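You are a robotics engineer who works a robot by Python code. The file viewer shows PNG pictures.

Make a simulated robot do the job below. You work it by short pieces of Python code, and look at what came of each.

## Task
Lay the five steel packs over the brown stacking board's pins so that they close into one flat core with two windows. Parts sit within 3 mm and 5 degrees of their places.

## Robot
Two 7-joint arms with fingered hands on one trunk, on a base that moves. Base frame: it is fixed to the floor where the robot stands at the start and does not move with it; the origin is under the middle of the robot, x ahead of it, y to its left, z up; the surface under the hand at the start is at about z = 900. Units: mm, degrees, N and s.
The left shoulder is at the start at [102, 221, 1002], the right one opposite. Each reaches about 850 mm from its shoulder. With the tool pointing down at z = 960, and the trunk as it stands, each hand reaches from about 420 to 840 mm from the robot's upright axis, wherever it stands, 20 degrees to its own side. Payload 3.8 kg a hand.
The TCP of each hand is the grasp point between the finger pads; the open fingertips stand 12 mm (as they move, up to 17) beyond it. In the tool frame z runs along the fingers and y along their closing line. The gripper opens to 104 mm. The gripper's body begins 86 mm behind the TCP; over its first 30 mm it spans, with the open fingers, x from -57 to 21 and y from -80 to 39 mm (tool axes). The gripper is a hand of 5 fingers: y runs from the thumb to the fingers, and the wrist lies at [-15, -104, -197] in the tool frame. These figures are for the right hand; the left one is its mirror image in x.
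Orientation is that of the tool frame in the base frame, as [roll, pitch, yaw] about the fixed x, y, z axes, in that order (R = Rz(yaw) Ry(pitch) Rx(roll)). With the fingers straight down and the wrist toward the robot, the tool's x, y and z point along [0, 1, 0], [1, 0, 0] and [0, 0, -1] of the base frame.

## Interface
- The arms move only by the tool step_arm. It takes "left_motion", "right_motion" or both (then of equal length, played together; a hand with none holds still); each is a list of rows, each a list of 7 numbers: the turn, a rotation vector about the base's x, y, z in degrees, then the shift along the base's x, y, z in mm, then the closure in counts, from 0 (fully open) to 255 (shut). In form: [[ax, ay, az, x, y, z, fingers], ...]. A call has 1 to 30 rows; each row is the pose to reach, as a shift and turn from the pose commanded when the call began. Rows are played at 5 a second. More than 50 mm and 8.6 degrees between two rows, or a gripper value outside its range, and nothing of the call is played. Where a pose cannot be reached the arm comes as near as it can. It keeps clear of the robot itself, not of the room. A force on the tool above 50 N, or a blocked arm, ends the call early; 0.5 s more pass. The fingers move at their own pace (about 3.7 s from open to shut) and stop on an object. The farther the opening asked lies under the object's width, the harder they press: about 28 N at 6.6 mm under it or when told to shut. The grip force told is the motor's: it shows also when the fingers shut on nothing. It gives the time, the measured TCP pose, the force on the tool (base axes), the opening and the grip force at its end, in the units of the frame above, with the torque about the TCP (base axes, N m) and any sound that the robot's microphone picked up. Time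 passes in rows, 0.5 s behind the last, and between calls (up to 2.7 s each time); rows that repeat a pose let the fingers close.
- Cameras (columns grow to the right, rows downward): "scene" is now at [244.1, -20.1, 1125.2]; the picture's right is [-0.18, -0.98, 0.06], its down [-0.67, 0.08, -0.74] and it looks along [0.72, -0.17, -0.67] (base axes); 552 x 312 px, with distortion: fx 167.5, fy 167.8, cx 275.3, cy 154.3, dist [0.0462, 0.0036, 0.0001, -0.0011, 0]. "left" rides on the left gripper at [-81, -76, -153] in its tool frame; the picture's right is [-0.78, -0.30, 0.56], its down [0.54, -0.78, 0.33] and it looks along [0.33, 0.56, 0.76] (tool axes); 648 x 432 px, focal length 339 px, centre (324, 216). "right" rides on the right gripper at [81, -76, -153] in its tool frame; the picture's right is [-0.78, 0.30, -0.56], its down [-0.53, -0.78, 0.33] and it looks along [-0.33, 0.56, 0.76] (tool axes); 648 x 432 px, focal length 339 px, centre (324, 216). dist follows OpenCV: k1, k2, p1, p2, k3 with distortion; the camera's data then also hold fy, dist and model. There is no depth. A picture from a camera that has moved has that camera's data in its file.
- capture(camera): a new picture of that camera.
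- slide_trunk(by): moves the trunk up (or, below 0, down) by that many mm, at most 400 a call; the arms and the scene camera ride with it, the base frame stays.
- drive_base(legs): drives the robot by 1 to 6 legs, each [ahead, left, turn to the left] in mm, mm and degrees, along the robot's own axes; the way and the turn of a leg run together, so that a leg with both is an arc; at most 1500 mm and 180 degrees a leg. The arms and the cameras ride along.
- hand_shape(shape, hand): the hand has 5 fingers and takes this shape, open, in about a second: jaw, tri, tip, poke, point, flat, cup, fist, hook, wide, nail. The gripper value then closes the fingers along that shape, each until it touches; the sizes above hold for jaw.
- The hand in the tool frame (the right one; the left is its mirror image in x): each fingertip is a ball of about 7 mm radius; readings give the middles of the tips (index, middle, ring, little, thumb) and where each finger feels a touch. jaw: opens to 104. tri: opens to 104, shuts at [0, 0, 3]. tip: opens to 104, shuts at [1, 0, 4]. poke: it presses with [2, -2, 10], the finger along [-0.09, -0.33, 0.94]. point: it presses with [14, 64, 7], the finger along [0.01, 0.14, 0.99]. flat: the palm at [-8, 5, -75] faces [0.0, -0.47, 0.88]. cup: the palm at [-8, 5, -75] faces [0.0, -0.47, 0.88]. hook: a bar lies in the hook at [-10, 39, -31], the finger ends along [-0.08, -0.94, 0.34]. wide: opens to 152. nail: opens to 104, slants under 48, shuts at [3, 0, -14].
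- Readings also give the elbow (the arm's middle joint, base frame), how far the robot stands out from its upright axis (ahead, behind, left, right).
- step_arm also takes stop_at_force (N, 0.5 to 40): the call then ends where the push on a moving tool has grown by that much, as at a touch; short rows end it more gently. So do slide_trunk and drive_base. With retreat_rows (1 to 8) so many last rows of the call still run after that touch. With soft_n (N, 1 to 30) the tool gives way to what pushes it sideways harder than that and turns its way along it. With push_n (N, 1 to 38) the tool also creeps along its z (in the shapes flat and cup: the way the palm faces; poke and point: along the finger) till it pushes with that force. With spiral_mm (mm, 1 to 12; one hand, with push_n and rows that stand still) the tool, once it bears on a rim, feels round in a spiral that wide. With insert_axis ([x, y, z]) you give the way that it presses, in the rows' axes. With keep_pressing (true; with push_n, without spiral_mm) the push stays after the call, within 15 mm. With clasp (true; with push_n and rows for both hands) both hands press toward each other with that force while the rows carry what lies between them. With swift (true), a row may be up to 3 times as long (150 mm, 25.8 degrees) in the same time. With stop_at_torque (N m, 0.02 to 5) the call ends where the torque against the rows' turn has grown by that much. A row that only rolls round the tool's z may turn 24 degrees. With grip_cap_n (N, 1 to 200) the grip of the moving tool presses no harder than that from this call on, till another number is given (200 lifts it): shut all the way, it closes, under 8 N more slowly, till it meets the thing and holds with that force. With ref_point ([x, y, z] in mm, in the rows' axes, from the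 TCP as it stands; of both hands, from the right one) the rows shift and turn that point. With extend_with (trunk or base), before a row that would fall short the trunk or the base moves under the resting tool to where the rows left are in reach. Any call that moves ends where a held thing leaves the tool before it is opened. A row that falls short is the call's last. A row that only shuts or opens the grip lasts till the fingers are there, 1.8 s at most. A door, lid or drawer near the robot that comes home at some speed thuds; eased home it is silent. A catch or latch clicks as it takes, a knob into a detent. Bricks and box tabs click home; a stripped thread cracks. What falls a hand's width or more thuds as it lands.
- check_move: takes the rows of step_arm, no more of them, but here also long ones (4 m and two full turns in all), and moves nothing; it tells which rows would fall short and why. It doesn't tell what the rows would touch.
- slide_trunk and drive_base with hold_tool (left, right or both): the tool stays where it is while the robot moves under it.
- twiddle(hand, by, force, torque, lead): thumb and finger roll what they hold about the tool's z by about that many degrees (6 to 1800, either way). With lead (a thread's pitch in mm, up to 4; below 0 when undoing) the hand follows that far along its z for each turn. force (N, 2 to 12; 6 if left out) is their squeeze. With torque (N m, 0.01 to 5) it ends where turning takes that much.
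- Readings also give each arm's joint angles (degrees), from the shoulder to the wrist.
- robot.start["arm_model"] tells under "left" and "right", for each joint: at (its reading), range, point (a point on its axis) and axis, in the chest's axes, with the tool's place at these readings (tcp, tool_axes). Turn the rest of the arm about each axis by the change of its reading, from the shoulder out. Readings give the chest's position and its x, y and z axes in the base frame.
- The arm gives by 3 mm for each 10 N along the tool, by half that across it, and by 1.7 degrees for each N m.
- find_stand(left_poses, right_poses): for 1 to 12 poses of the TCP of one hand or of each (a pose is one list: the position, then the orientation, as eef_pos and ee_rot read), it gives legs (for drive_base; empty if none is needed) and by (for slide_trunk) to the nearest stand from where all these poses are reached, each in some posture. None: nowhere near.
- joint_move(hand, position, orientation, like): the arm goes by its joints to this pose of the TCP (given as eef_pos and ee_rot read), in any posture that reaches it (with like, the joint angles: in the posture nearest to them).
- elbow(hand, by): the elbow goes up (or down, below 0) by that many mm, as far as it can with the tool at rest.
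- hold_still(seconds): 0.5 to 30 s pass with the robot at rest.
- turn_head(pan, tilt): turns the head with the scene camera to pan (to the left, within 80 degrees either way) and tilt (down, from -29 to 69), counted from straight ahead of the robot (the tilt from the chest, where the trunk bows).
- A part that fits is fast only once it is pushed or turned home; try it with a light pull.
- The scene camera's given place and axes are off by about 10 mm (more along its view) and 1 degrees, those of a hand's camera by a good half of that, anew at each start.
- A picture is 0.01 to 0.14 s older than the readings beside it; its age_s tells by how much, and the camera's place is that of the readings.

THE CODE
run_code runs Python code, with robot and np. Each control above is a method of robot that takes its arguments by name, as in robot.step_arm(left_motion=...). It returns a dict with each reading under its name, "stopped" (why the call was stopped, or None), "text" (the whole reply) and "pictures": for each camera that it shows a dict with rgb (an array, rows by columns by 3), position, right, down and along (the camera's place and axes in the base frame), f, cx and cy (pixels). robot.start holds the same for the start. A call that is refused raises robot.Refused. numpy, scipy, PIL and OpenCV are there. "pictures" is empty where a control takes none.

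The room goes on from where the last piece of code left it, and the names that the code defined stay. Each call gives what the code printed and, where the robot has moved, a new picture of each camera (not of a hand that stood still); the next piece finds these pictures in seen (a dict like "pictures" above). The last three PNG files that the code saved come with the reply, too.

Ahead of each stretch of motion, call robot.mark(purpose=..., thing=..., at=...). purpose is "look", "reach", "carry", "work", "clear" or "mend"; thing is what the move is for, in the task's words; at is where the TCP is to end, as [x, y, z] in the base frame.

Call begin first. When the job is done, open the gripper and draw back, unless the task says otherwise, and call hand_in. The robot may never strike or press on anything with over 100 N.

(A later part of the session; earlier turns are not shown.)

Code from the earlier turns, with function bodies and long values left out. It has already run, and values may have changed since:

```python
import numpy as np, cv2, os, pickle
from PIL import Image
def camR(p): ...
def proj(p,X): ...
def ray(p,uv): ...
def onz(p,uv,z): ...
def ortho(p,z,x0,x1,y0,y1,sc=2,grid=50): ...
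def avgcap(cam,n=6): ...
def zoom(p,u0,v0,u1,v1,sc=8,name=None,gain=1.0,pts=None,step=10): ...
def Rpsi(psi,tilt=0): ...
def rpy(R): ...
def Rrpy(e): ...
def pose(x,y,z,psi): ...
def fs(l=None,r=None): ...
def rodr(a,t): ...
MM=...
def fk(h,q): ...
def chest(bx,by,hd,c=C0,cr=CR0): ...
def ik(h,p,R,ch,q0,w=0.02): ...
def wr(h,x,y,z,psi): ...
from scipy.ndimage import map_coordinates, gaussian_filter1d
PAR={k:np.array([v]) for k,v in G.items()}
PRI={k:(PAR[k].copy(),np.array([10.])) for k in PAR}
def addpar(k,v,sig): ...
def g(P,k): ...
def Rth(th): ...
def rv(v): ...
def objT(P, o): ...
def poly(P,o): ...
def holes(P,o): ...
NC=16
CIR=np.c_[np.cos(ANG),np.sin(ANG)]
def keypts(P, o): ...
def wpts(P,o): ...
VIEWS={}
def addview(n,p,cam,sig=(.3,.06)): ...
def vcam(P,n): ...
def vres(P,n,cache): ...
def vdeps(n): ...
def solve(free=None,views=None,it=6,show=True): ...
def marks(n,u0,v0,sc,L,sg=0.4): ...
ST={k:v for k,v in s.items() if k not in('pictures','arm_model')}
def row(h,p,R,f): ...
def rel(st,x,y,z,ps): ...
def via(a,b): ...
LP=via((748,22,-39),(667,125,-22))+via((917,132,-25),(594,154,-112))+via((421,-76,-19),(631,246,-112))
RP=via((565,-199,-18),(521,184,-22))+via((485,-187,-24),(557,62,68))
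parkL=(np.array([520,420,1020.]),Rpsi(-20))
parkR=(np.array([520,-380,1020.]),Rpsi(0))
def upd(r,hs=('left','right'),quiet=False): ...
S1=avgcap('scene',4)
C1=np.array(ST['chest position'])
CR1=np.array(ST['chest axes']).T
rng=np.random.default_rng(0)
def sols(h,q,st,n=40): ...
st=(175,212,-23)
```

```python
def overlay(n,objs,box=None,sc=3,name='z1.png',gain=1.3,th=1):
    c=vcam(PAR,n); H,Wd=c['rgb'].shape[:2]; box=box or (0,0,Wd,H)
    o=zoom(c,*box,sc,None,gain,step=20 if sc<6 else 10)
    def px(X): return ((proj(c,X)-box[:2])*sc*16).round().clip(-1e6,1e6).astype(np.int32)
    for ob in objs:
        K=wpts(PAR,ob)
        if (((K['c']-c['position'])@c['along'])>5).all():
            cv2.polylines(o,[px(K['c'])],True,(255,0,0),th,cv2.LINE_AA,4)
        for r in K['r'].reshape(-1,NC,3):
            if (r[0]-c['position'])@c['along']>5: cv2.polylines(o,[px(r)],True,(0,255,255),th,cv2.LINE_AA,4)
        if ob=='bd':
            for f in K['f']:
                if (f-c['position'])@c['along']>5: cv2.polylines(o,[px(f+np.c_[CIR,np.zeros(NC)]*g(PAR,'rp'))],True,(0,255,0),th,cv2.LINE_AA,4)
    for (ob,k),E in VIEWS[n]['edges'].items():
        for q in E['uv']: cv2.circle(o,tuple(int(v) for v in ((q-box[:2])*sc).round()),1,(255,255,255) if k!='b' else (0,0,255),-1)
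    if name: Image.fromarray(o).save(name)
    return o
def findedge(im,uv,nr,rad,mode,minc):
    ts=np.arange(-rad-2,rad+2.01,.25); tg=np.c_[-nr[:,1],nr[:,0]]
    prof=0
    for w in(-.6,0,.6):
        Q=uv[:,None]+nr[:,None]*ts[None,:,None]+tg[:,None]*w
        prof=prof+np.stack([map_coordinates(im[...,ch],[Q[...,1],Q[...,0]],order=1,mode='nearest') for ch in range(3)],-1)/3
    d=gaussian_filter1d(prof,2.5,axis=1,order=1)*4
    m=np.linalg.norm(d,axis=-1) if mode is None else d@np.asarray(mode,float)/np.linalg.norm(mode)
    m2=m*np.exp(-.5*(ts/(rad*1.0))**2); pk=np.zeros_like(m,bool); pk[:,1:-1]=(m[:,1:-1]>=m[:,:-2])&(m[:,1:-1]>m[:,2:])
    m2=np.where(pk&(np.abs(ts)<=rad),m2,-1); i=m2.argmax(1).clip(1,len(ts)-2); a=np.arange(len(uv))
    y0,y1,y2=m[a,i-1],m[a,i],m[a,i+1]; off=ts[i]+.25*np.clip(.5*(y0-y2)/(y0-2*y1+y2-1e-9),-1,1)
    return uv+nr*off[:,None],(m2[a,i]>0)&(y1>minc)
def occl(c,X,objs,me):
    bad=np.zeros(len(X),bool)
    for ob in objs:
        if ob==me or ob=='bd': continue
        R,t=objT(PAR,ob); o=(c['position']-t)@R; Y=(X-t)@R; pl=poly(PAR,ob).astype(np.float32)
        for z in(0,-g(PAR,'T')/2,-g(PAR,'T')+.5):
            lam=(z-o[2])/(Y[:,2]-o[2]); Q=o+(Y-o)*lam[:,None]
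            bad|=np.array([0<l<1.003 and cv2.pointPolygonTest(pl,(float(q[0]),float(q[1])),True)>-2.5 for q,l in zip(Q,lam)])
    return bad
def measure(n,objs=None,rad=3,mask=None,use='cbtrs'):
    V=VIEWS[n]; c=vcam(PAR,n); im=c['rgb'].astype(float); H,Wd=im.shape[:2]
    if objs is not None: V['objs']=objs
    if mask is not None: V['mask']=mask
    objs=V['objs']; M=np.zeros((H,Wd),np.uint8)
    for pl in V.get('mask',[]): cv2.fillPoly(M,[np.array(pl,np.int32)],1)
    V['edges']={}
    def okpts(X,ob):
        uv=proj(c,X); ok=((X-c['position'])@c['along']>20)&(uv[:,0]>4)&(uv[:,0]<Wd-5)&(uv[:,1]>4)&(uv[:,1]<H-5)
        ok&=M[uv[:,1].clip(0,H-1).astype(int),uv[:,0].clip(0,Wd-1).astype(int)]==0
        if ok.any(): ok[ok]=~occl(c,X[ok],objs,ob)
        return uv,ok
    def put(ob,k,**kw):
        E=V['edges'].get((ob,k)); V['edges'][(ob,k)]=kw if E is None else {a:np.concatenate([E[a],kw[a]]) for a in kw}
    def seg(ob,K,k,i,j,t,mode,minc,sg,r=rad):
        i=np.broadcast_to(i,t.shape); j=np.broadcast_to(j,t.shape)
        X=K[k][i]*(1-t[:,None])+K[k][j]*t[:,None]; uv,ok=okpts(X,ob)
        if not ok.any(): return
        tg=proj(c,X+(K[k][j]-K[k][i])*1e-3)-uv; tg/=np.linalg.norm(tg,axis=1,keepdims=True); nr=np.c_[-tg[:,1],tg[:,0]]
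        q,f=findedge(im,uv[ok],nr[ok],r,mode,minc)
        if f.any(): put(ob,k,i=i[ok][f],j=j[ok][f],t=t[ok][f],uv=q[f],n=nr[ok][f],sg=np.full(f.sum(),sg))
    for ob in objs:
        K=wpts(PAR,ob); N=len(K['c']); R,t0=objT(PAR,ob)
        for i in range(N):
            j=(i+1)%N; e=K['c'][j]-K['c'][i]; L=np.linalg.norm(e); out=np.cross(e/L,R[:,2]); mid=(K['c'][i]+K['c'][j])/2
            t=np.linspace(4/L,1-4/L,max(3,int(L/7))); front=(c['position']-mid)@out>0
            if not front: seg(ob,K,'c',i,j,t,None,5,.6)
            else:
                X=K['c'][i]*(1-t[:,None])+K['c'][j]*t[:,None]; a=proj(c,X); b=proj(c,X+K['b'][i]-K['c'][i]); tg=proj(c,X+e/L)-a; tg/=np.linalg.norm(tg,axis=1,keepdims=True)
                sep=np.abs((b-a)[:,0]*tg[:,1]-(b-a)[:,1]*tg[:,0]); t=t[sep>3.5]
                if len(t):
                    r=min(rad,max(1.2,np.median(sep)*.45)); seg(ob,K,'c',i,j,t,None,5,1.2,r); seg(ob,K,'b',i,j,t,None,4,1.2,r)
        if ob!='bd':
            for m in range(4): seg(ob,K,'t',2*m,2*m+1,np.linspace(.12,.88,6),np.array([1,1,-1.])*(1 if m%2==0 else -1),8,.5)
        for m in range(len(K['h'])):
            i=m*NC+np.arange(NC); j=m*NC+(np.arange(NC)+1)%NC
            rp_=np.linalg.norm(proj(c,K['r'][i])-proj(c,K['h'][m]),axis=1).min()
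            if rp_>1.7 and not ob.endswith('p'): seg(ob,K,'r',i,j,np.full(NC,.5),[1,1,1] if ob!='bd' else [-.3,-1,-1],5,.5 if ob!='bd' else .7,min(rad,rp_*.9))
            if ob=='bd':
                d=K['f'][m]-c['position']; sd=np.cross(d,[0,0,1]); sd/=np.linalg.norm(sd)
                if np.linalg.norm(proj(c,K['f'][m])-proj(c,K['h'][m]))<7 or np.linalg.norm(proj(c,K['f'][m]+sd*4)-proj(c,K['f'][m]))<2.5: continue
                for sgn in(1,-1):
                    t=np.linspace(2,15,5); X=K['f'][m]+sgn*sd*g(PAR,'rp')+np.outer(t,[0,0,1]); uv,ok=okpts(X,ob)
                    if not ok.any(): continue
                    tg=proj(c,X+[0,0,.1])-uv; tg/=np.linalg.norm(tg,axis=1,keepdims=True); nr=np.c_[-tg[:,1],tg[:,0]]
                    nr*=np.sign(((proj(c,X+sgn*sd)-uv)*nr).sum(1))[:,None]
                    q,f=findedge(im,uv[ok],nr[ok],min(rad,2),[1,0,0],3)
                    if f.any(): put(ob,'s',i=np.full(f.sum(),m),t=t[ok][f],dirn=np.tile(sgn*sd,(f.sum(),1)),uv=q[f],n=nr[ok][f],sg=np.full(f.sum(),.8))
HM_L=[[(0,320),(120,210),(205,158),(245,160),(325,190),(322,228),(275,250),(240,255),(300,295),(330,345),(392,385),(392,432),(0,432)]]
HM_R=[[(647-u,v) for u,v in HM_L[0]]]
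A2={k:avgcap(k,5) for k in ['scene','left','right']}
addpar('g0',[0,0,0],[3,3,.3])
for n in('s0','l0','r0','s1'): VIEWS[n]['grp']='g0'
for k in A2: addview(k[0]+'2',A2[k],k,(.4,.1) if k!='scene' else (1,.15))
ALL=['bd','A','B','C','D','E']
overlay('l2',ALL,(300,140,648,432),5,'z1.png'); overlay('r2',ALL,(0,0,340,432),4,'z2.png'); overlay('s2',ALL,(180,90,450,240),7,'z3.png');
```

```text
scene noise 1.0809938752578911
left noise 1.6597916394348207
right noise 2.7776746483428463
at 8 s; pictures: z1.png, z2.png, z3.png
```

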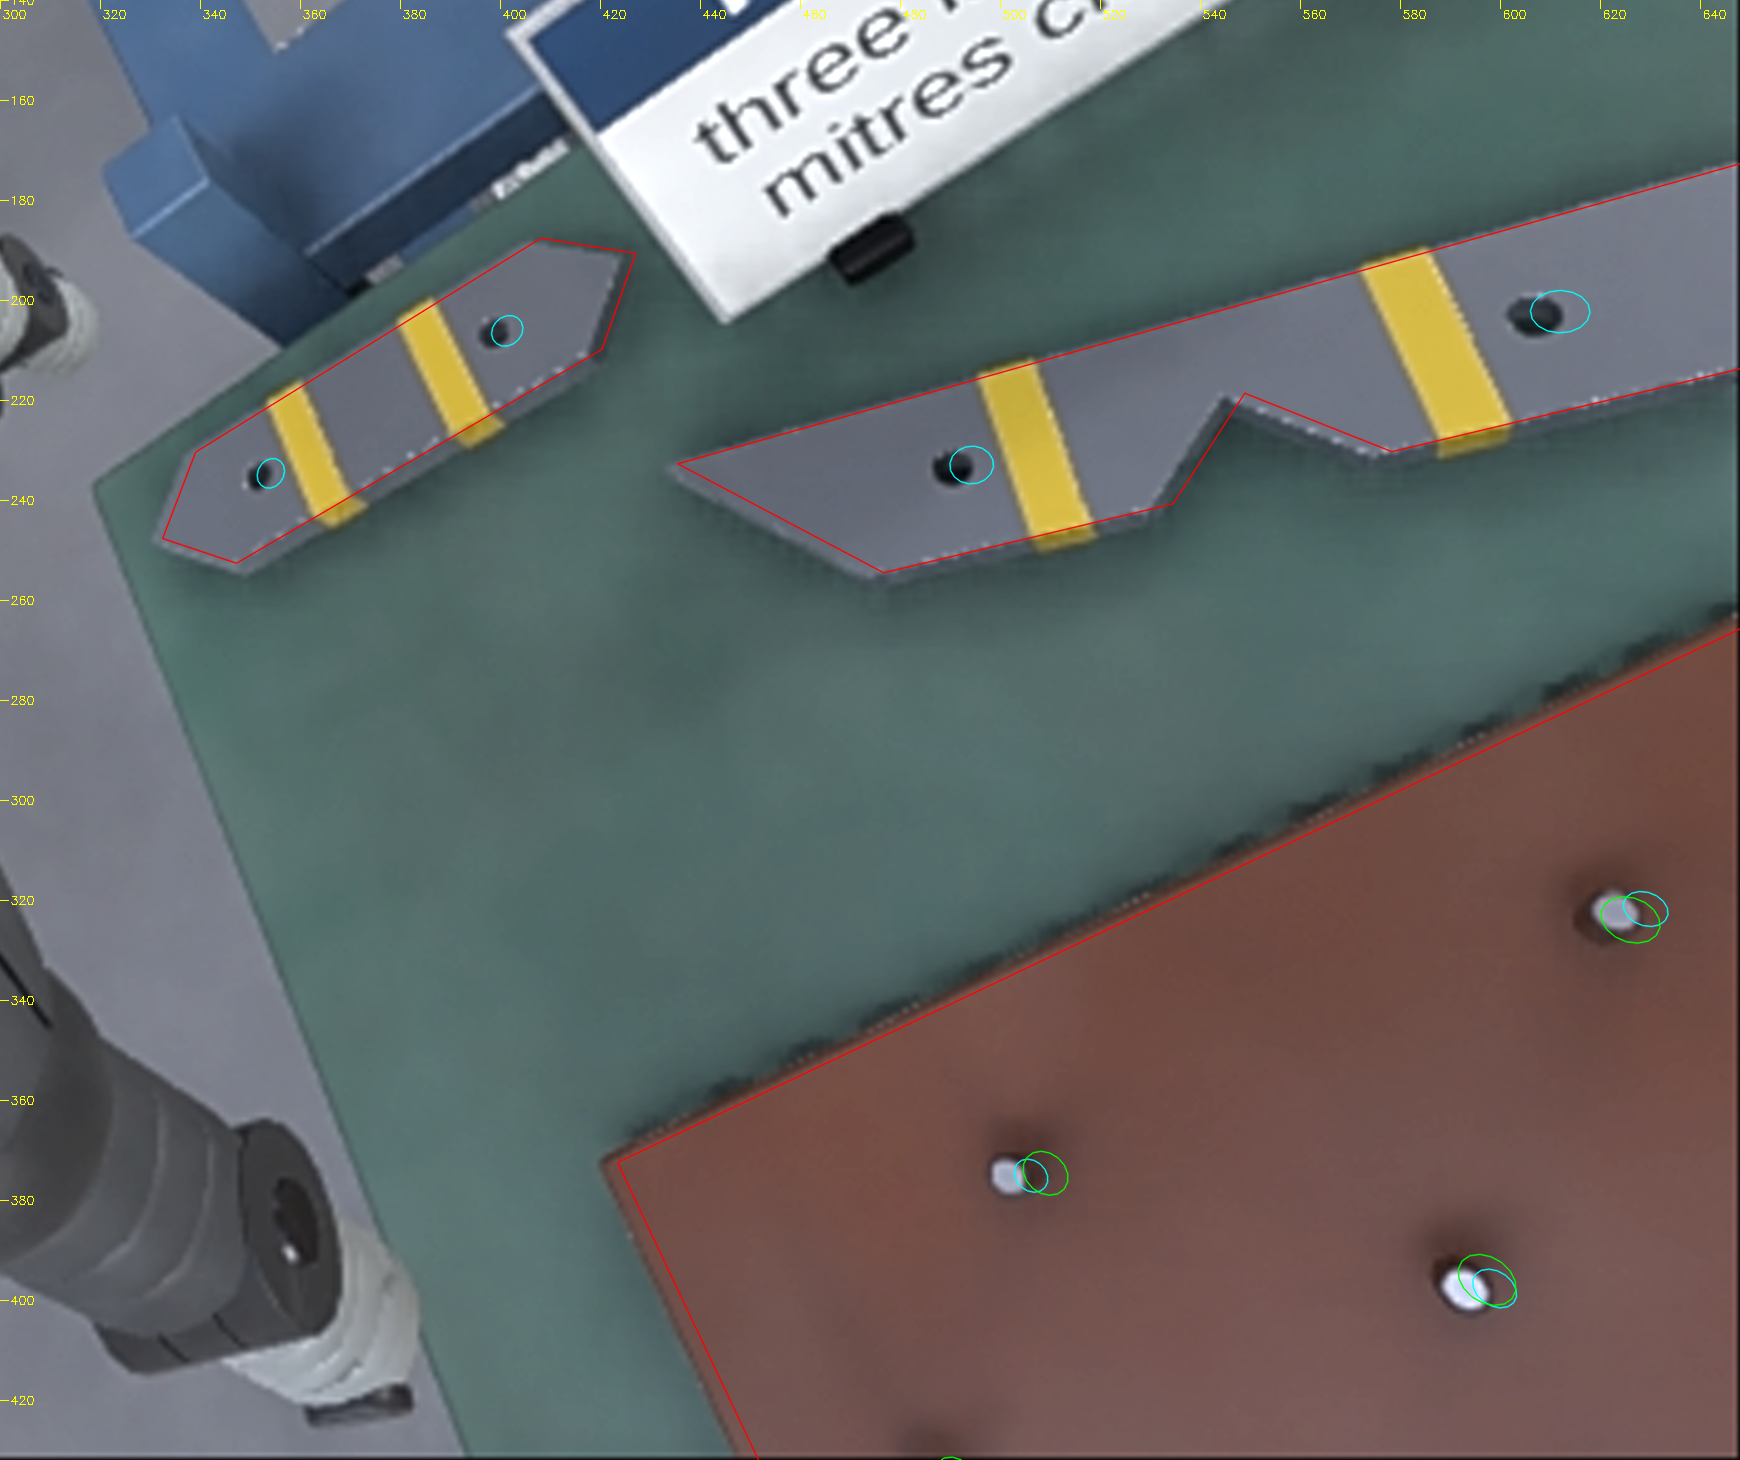

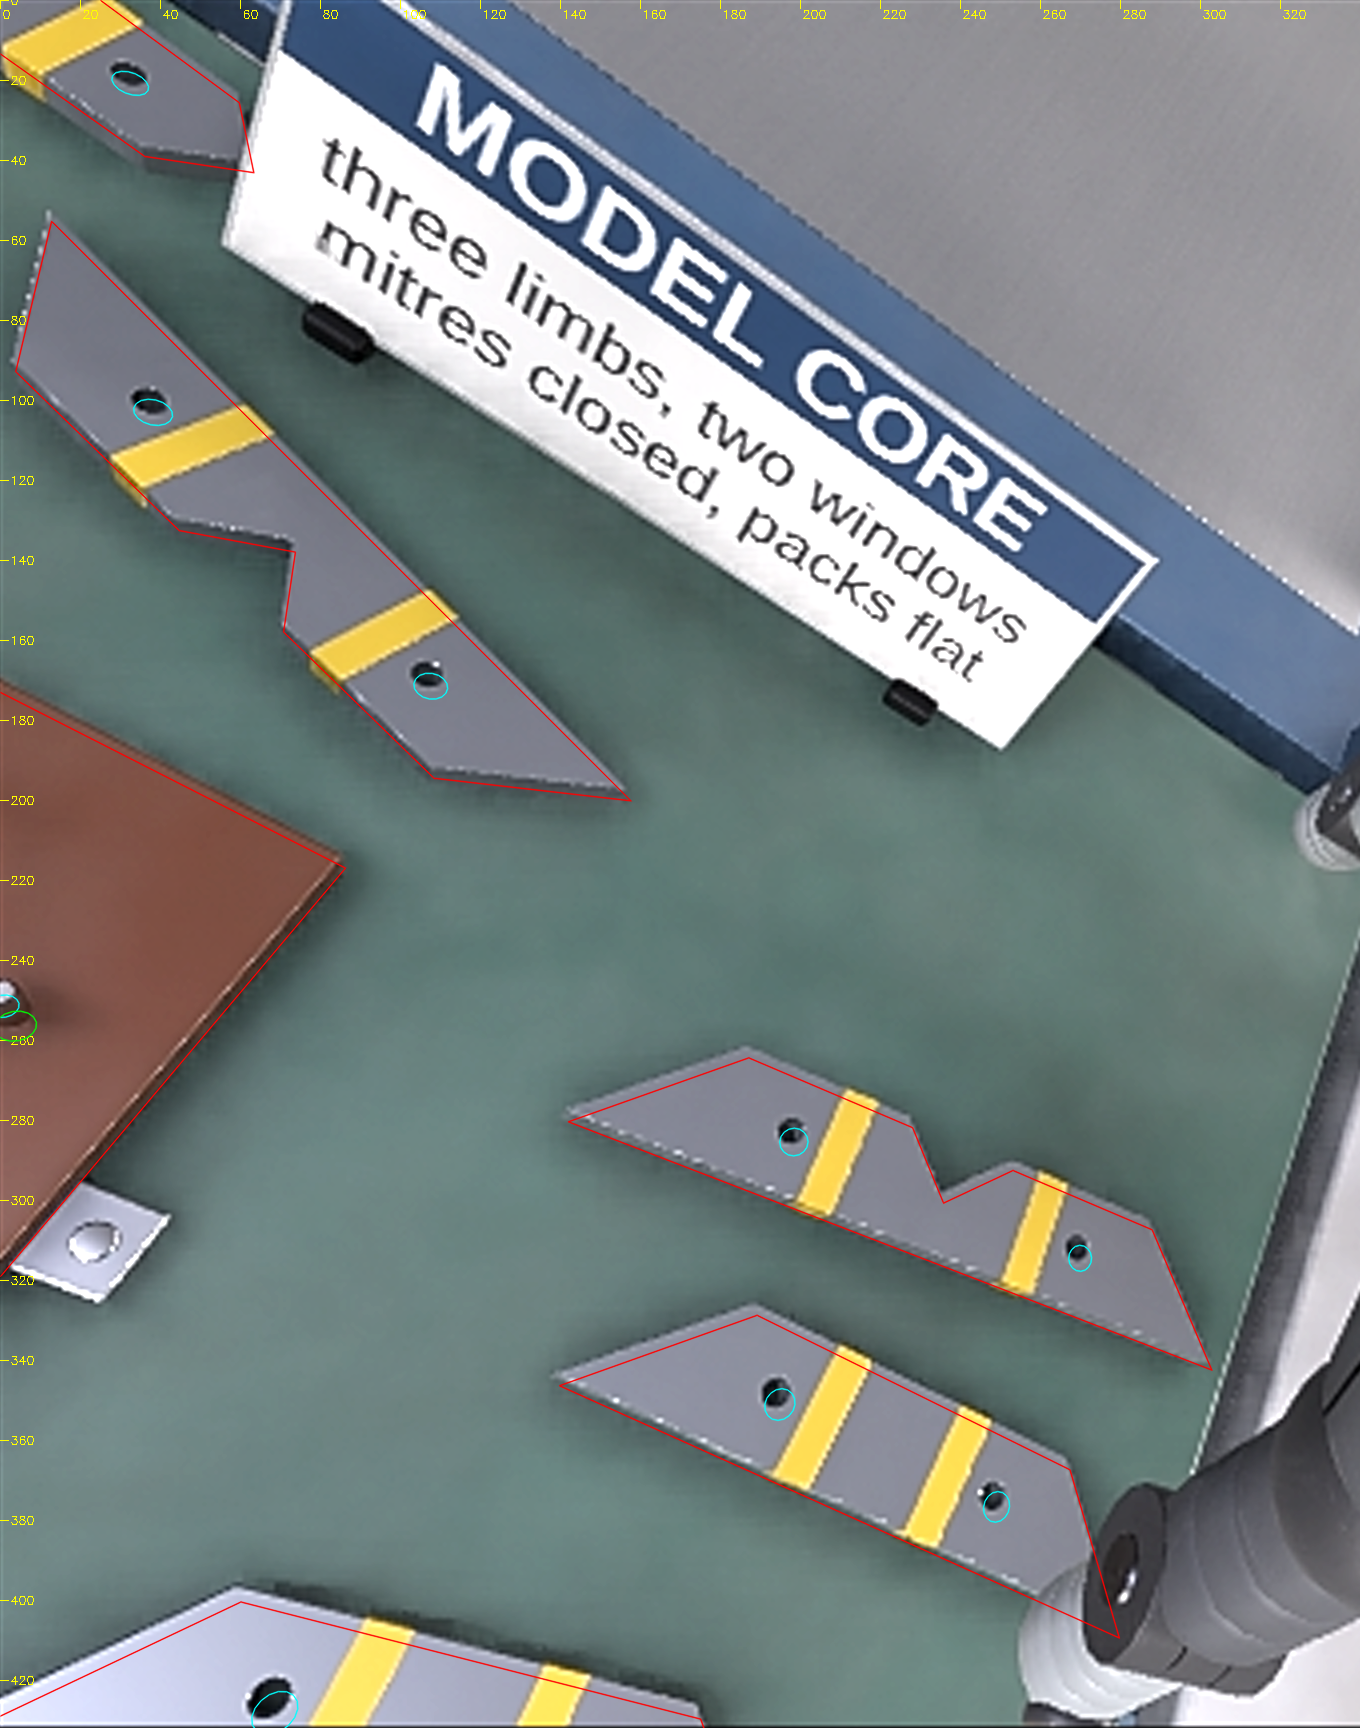

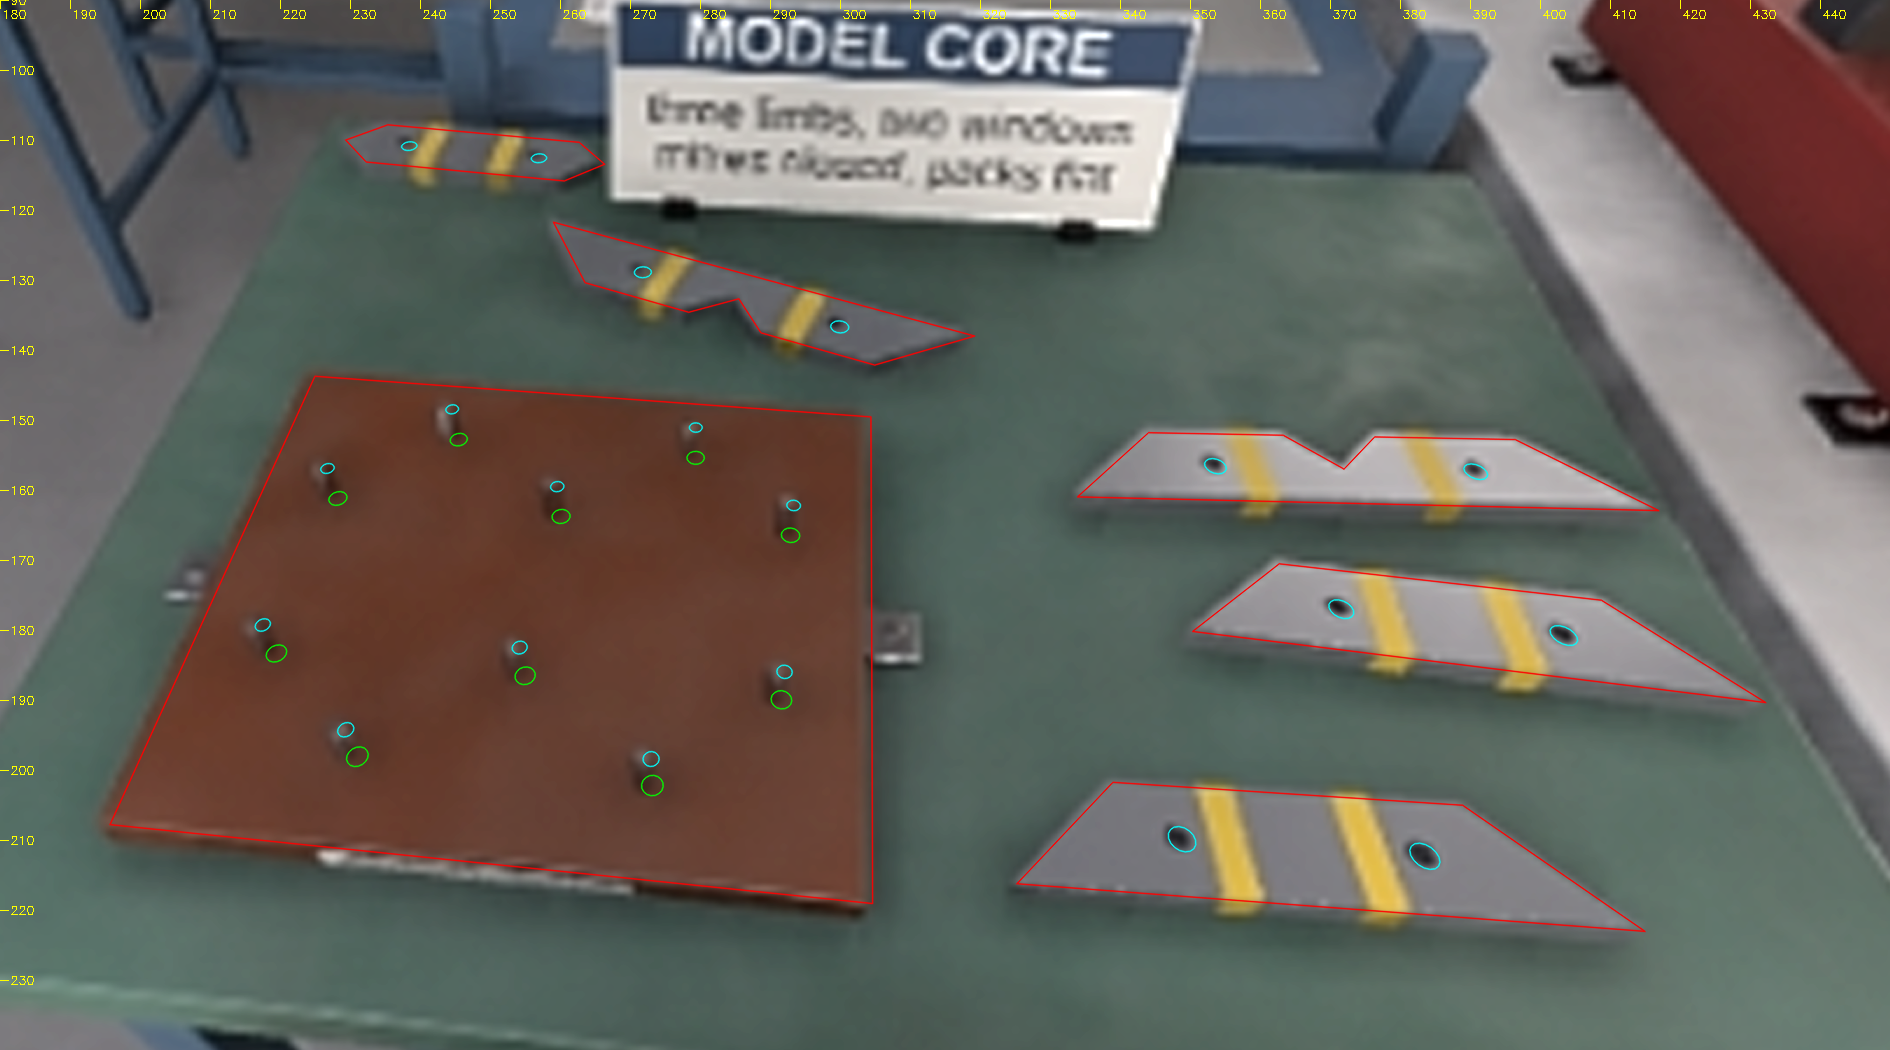

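```python
import time
marks('l2',300,140,5,[('E','h',0,260,476),('E','h',1,494,333),('A','h',1,953,468),('A','h',0,1535,316),('bd','h',0,1615,912),('bd','h',2,1008,1176),('bd','h',3,1465,1289)],0.3)
marks('r2',0,0,4,[('E','h',1,129,73),('A','h',1,150,401),('A','h',0,427,674),('B','h',0,791,1131),('B','h',1,1077,1247),('C','h',0,776,1393),('C','h',1,993,1496),('D','h',0,269,1698)],0.3)
solve(it=10,show=False)
t0=time.time()
for n,m in dict(l0=HM_L,l2=HM_L,r0=HM_R+[[(170,35),(195,0),(220,0),(220,40)]],r2=HM_R+[[(53,62),(69,0),(100,0),(100,62)]],s0=[[(210,30),(320,30),(320,90),(210,80)]],s1=[],s2=[]).items(): measure(n,ALL,2.5,m)
solve(show=False)
for n in VIEWS: measure(n,rad=1.5)
solve(show=2); print(time.time()-t0)
def tri(obs):
    A=np.zeros((3,3));b=np.zeros(3)
    for n,uv in obs:
        c=vcam(PAR,n); d=ray(c,uv)[0]; M=np.eye(3)-np.outer(d,d); A+=M;b+=M@c['position']
    X=np.linalg.solve(A,b); return X.round(1),[np.linalg.norm(proj(vcam(PAR,n),X)-uv).round(1) for n,uv in obs]
print('sign TL',tri([('l2',(401.2,146.4)),('l0',(399.3,27)),('s0',(211,38))]))
print('sign BL',tri([('l2',(445,204.4)),('l0',(427,95.5)),('r2',(55.6,61))]))
print('sign TR',tri([('r2',(289.5,140)),('r0',(329.8,143)),('s0',(310,49.5))]))
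print('sign BR',tri([('r2',(250.5,187)),('r0',(285,179.7)),('s0',(303.3,91))]))
print('post top',tri([('l2',(341.5,175.5)),('l0',(357.5,54.5))]),tri([('l2',(326,187.5)),('l0',(343,60))]))
print('table corner',tri([('l2',(318.5,237.2)),('l0',(326,106))]))
overlay('l2',ALL,(300,140,648,432),5,'z1.png'); overlay('r2',ALL,(0,0,340,432),4,'z2.png');
Image.fromarray(ortho(vcam(PAR,'l2'),g(PAR,'zt'),650,1050,-100,330,3)).save('z3.png')
```

```text
W=40.37(0.21) Ly=119.95(0.56) Ll=99.90(0.47) Lc=80.07(0.45) T=11.58(0.23) hy=55.14(0.25) hl=40.06(0.18) rh=4.18(0.04) ty=38.08(0.18) tl=23.05(0.11) tw=6.09(0.04) bu=135.02(0.60) bv=114.82(0.52) Tb=13.74(0.29) Hp=20.23(0.22) rp=4.38(0.10) rt=2.81(0.05) px=100.23(0.45) py=80.17(0.37) zt=896.61(3.29) nw=20.45(0.23) nd=-0.00(10.00)
oA [755.8   20.92 141.02] +- [2.34 2.44 0.23]
oB [ 571.01 -203.44  -17.32] +- [1.99 2.05 0.24]
oC [ 490.28 -192.24  -23.79] +- [1.83 1.91 0.24]
oD [424.46 -80.29 -18.56] +- [1.65 1.73 0.24]
oE [925.93 133.52 -24.67] +- [2.99 3.1  0.27]
obd [598.69 154.62 -21.55] +- [2.01 2.23 0.23]
mleft [-0.19 -3.2  -4.08  0.17  0.21 -0.18] +- [2.66 2.1  2.17 0.15 0.11 0.18]
mright [ 2.85 -2.75  1.97  0.33  0.31 -0.59] +- [1.69 2.04 2.39 0.14 0.12 0.18]
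mscene [ 5.17  0.47 12.43 -0.63 -0.12 -0.08] +- [1.74 2.4  2.19 0.06 0.17 0.17]
vs0 [-0.06 -0.03  0.05  0.   -0.   -0.01] +- [0.29 0.3  0.29 0.05 0.05 0.05]
vl0 [-0.11  0.07  0.11 -0.01  0.   -0.01] +- [0.28 0.28 0.26 0.05 0.06 0.05]
vr0 [ 0.14 -0.07  0.09 -0.03 -0.02 -0.01] +- [0.29 0.28 0.26 0.05 0.06 0.05]
vs1 [ 0.26  0.31 -0.7   0.03 -0.01 -0.  ] +- [0.86 0.88 0.75 0.09 0.07 0.07]
g0 [-0.11 -0.3   0.06] +- [0.98 1.13 0.06]
vs2 [ 0.2   0.16 -0.06 -0.02  0.06  0.04] +- [0.71 0.75 0.77 0.08 0.08 0.08]
vl2 [ 0.13 -0.21 -0.16  0.02 -0.02  0.03] +- [0.36 0.36 0.3  0.08 0.08 0.07]
vr2 [-0.16  0.19 -0.15  0.09  0.01  0.05] +- [0.36 0.36 0.29 0.07 0.07 0.07]
{'s0': (820, 0.16), 'l0': (629, 0.18), 'r0': (644, 0.19), 's1': (455, 0.13), 's2': (383, 0.14), 'l2': (312, 0.16), 'r2': (371, 0.16)}
3.267543077468872
sign TL (array([ 896.5,   47.6, 1004.7]), [np.float64(0.7), np.float64(0.2), np.float64(0.2)])
sign BL (array([859. ,  61.4, 904.8]), [np.float64(0.2), np.float64(0.3), np.float64(0.1)])
sign TR (array([ 784.1, -230.9, 1007.5]), [np.float64(0.3), np.float64(0.3), np.float64(0.2)])
sign BR (array([ 750.2, -218.5,  904. ]), [np.float64(0.7), np.float64(0.4), np.float64(0.3)])
post top (array([1005.5,  109.5,  934.6]), [np.float64(0.8), np.float64(0.7)]) (array([1010.3,  136.2,  941.5]), [np.float64(0.5), np.float64(0.4)])
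table corner (array([1000.8,  209.4,  894.9]), [np.float64(0.4), np.float64(0.3)])
at 8 s; pictures: z1.png, z2.png, z3.png
```

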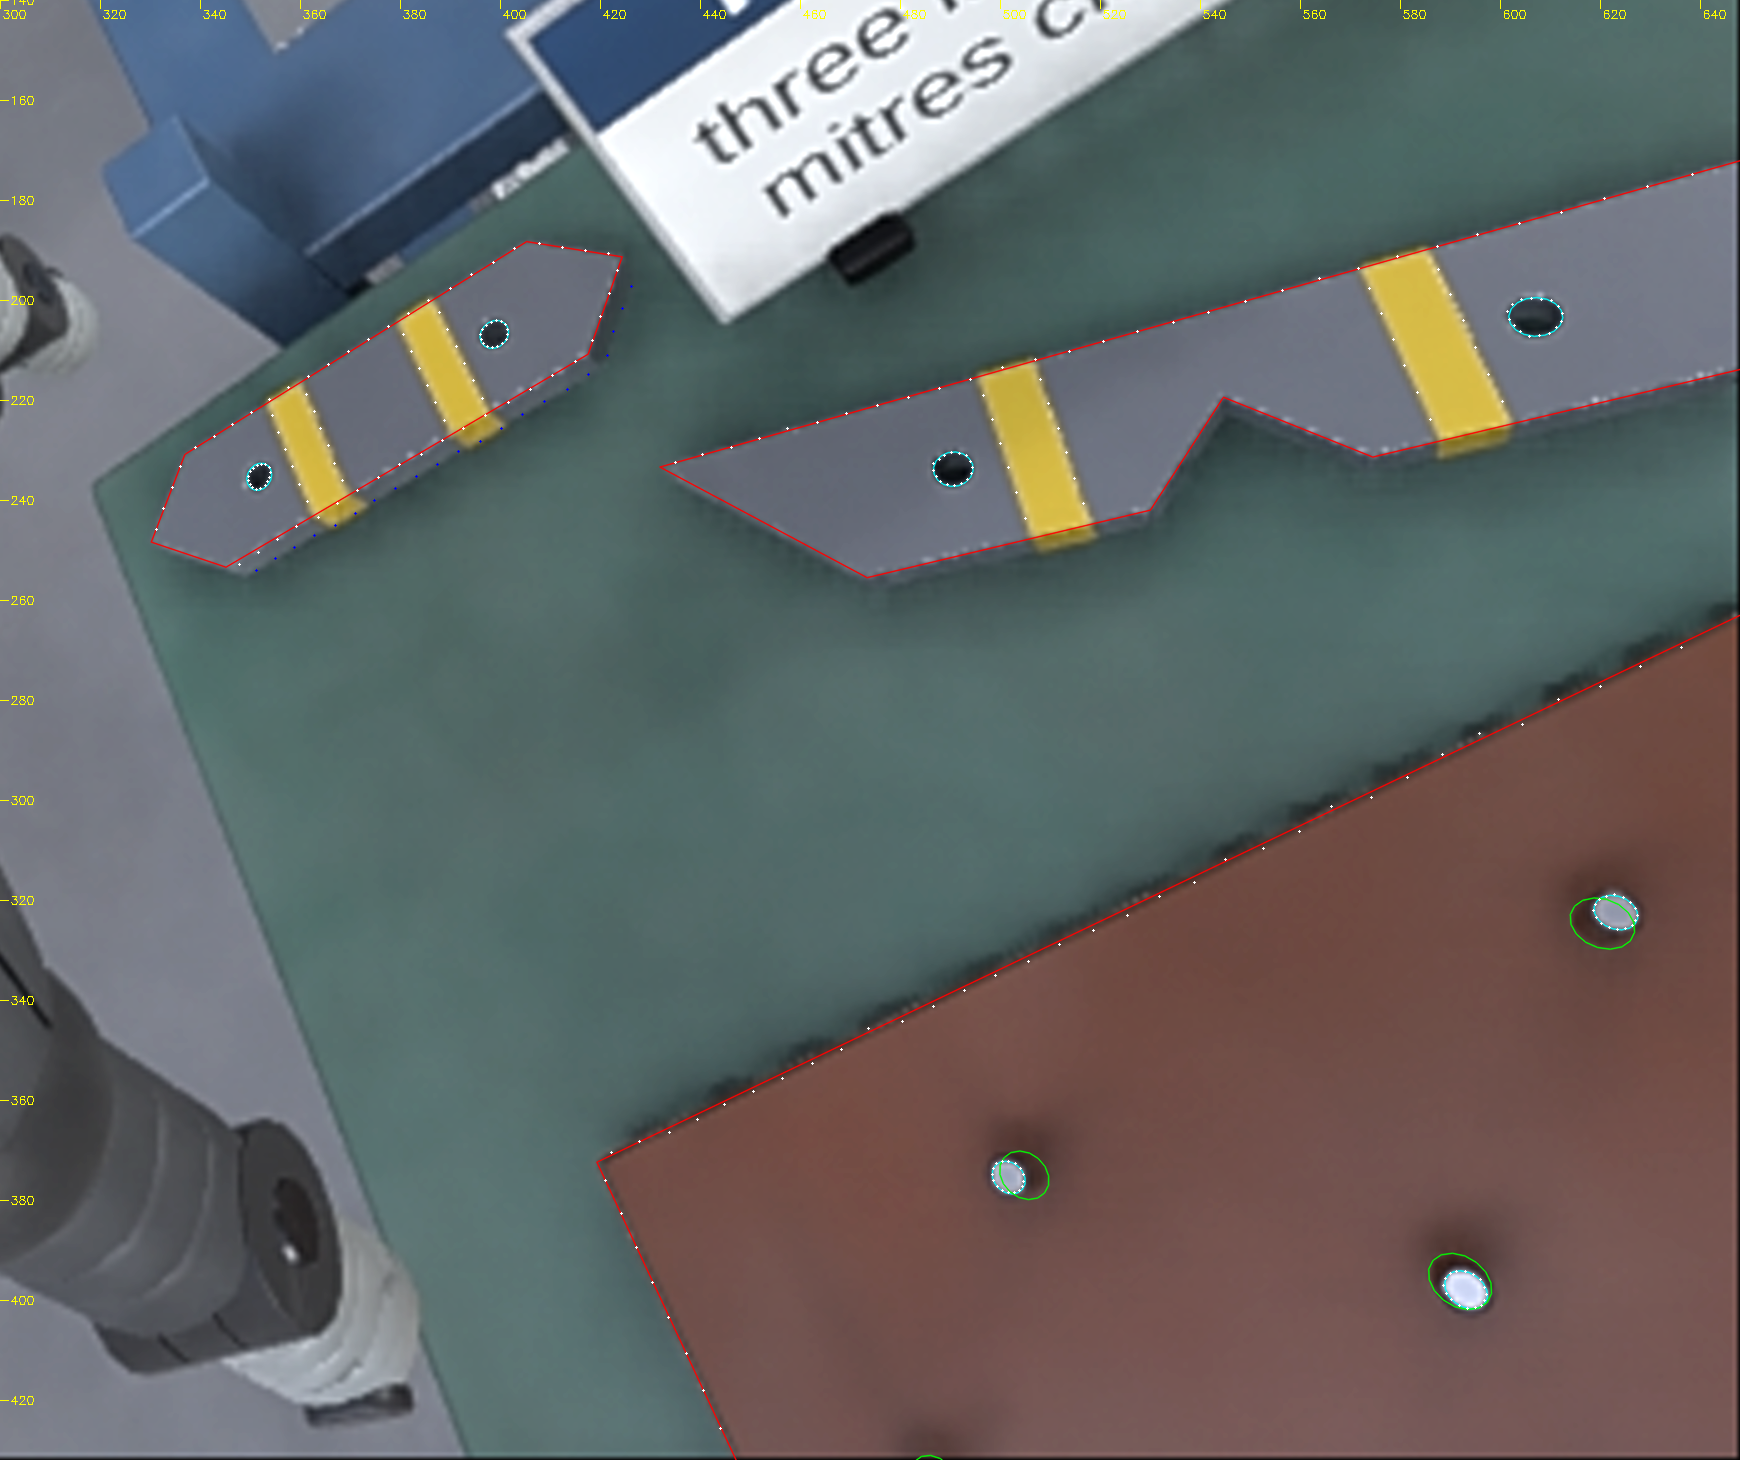

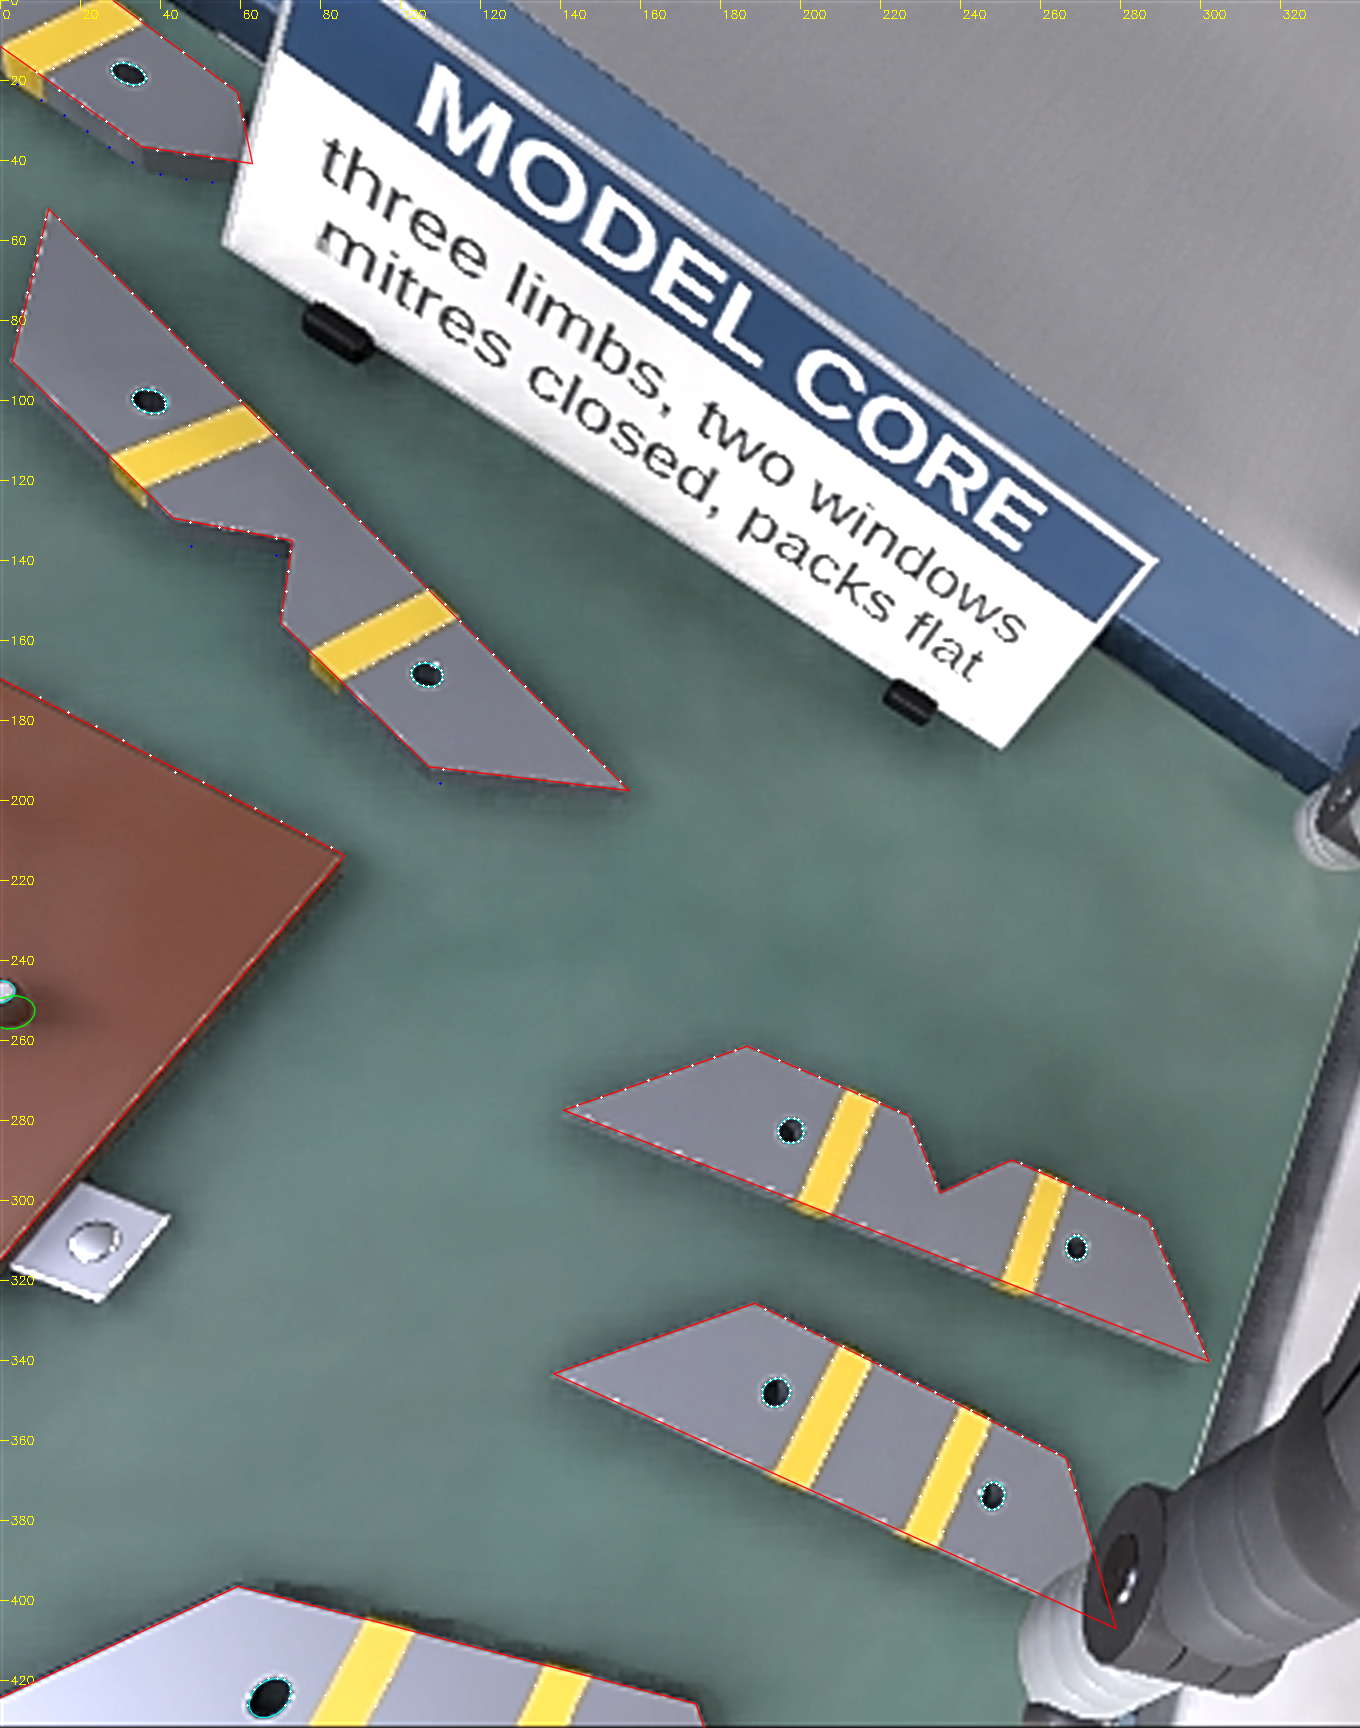

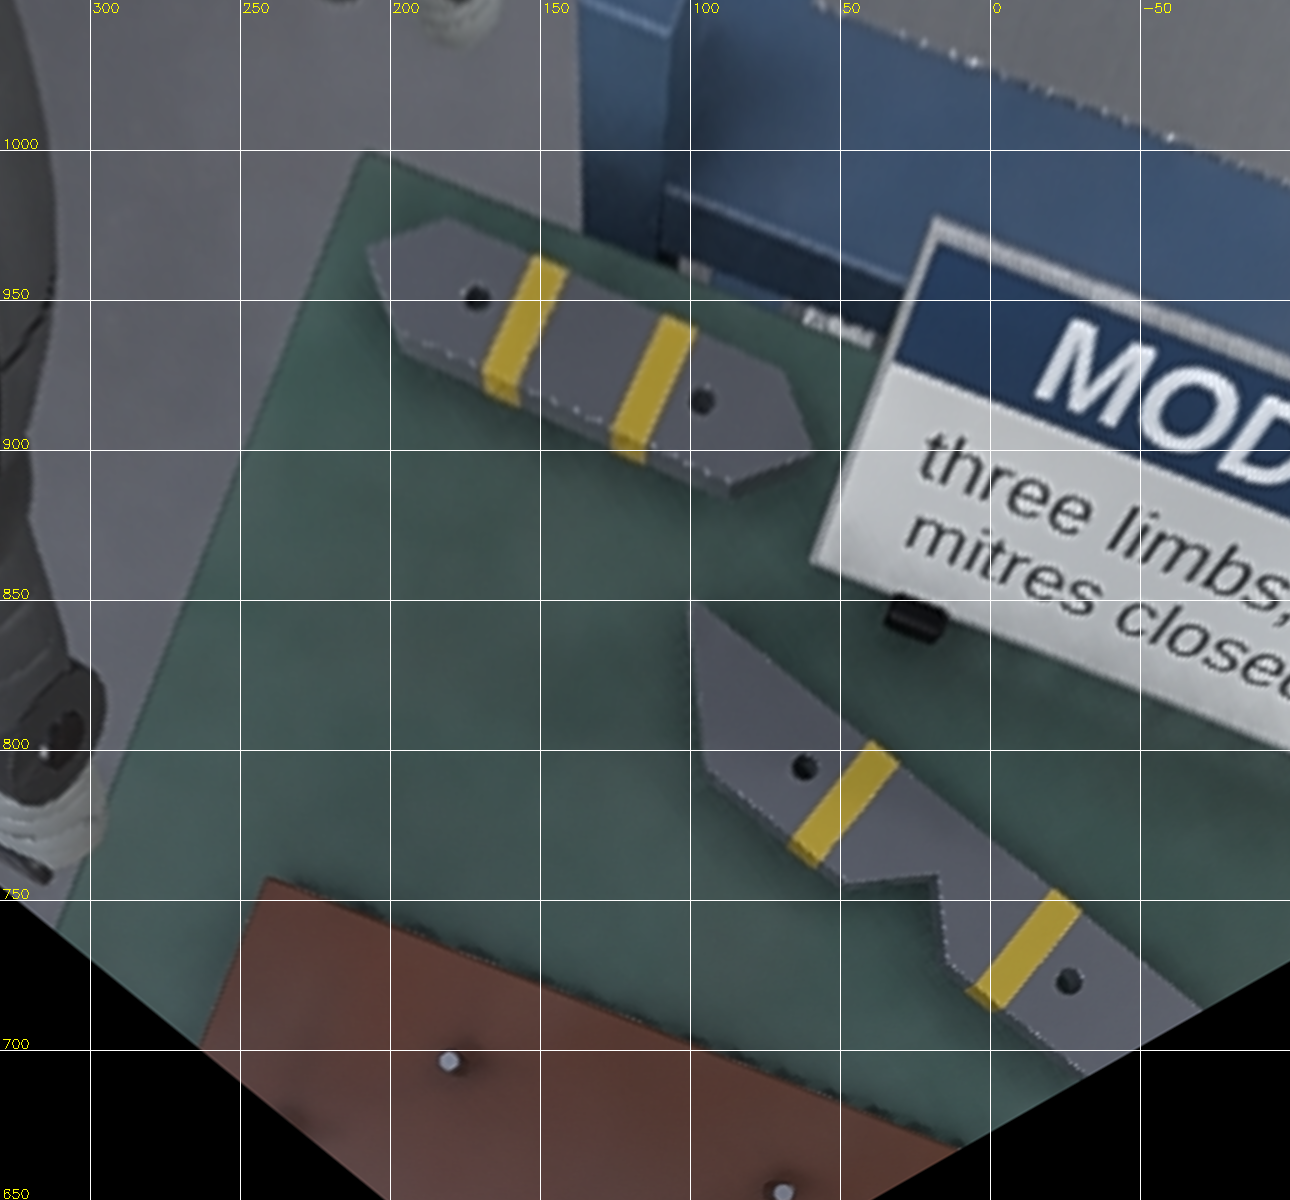

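```python
for k,v,sg in [('px',100,.05),('py',80,.05),('hy',55,.05),('hl',40,.05),('W',40,.1),('T',12,.2),('Tb',14,.3),('Hp',20,.3),('rp',4,.05)]: PRI[k]=(np.array([float(v)]),np.array([sg]))
solve()
robot.mark(purpose='reach',thing='far yoke pack',at=[763,15,914])
upd(robot.hand_shape(shape='tri',hand='left'),('left',))
```

```text
W=40.12(0.07) Ly=119.58(0.16) Ll=99.56(0.16) Lc=79.83(0.27) T=11.84(0.14) hy=55.01(0.04) hl=39.98(0.04) rh=4.17(0.03) ty=37.99(0.06) tl=22.99(0.05) tw=6.08(0.03) bu=134.69(0.11) bv=114.54(0.09) Tb=13.98(0.19) Hp=20.12(0.16) rp=4.07(0.04) rt=2.80(0.04) px=100.00(0.05) py=80.00(0.04) zt=897.40(2.58) nw=20.34(0.21) nd=0.00(10.00)
oA [754.96  20.74 141.01] +- [1.68 2.4  0.23]
oB [ 570.56 -203.05  -17.33] +- [1.77 1.95 0.24]
oC [ 490.03 -191.87  -23.79] +- [1.74 1.81 0.24]
oD [424.38 -80.18 -18.57] +- [1.63 1.72 0.24]
oE [924.68 133.04 -24.69] +- [1.86 2.92 0.27]
obd [598.24 154.18 -21.57] +- [1.81 2.   0.23]
mleft [ 0.32 -3.27 -4.49  0.18  0.22 -0.17] +- [2.43 2.08 1.97 0.15 0.11 0.18]
mright [ 2.88 -2.57  1.96  0.32  0.31 -0.58] +- [1.68 1.99 2.39 0.14 0.12 0.18]
mscene [ 5.49 -0.04 12.26 -0.63 -0.11 -0.07] +- [1.62 2.2  2.16 0.06 0.17 0.17]
g0 [ 0.04 -0.04  0.06] +- [0.93 1.   0.06]
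{'s0': (820, 0.17), 'l0': (629, 0.19), 'r0': (644, 0.19), 's1': (455, 0.14), 's2': (383, 0.14), 'l2': (312, 0.17), 'r2': (371, 0.17)}
t 9.2 stopped: None
left eef_pos=[763.0, 175.3, 1166.7] ee_rot=[-180.0, 0.1, 66.6] contact_force=[-0.2, 0.7, 0.4] ft_torque=[0.02, 0.02, 0.0] gripper_width=102.1 grip_force=0.0 fingertips=[[-7.7, 57.4, 3.2], [9.5, 58.8, 4.1], [24.5, -8.5, -50.0], [35.8, -8.4, -55.2], [-0.7, -59.5, 1.5]] joint angles=[95.6, 48.2, -62.5, 99.3, 66.6, -92.4, 44.8] elbow=[570.3, 500.7, 1210.3]
trunk travel left (down, up): [-270.0, 186.0] | robot x, y, heading: [175.6, 217.6, -23.4] | stands out: [631.0, 383.0, 498.0, 523.0] | chest position: [174.2, 217.6, 1199.5] | chest axes: [[0.9149, -0.393, -0.0921], [0.3947, 0.9188, 0.0001], [0.0846, -0.0365, 0.9957]] | head pan, tilt: [8.1, 42.1]
at 9 s; pictures: scene
```

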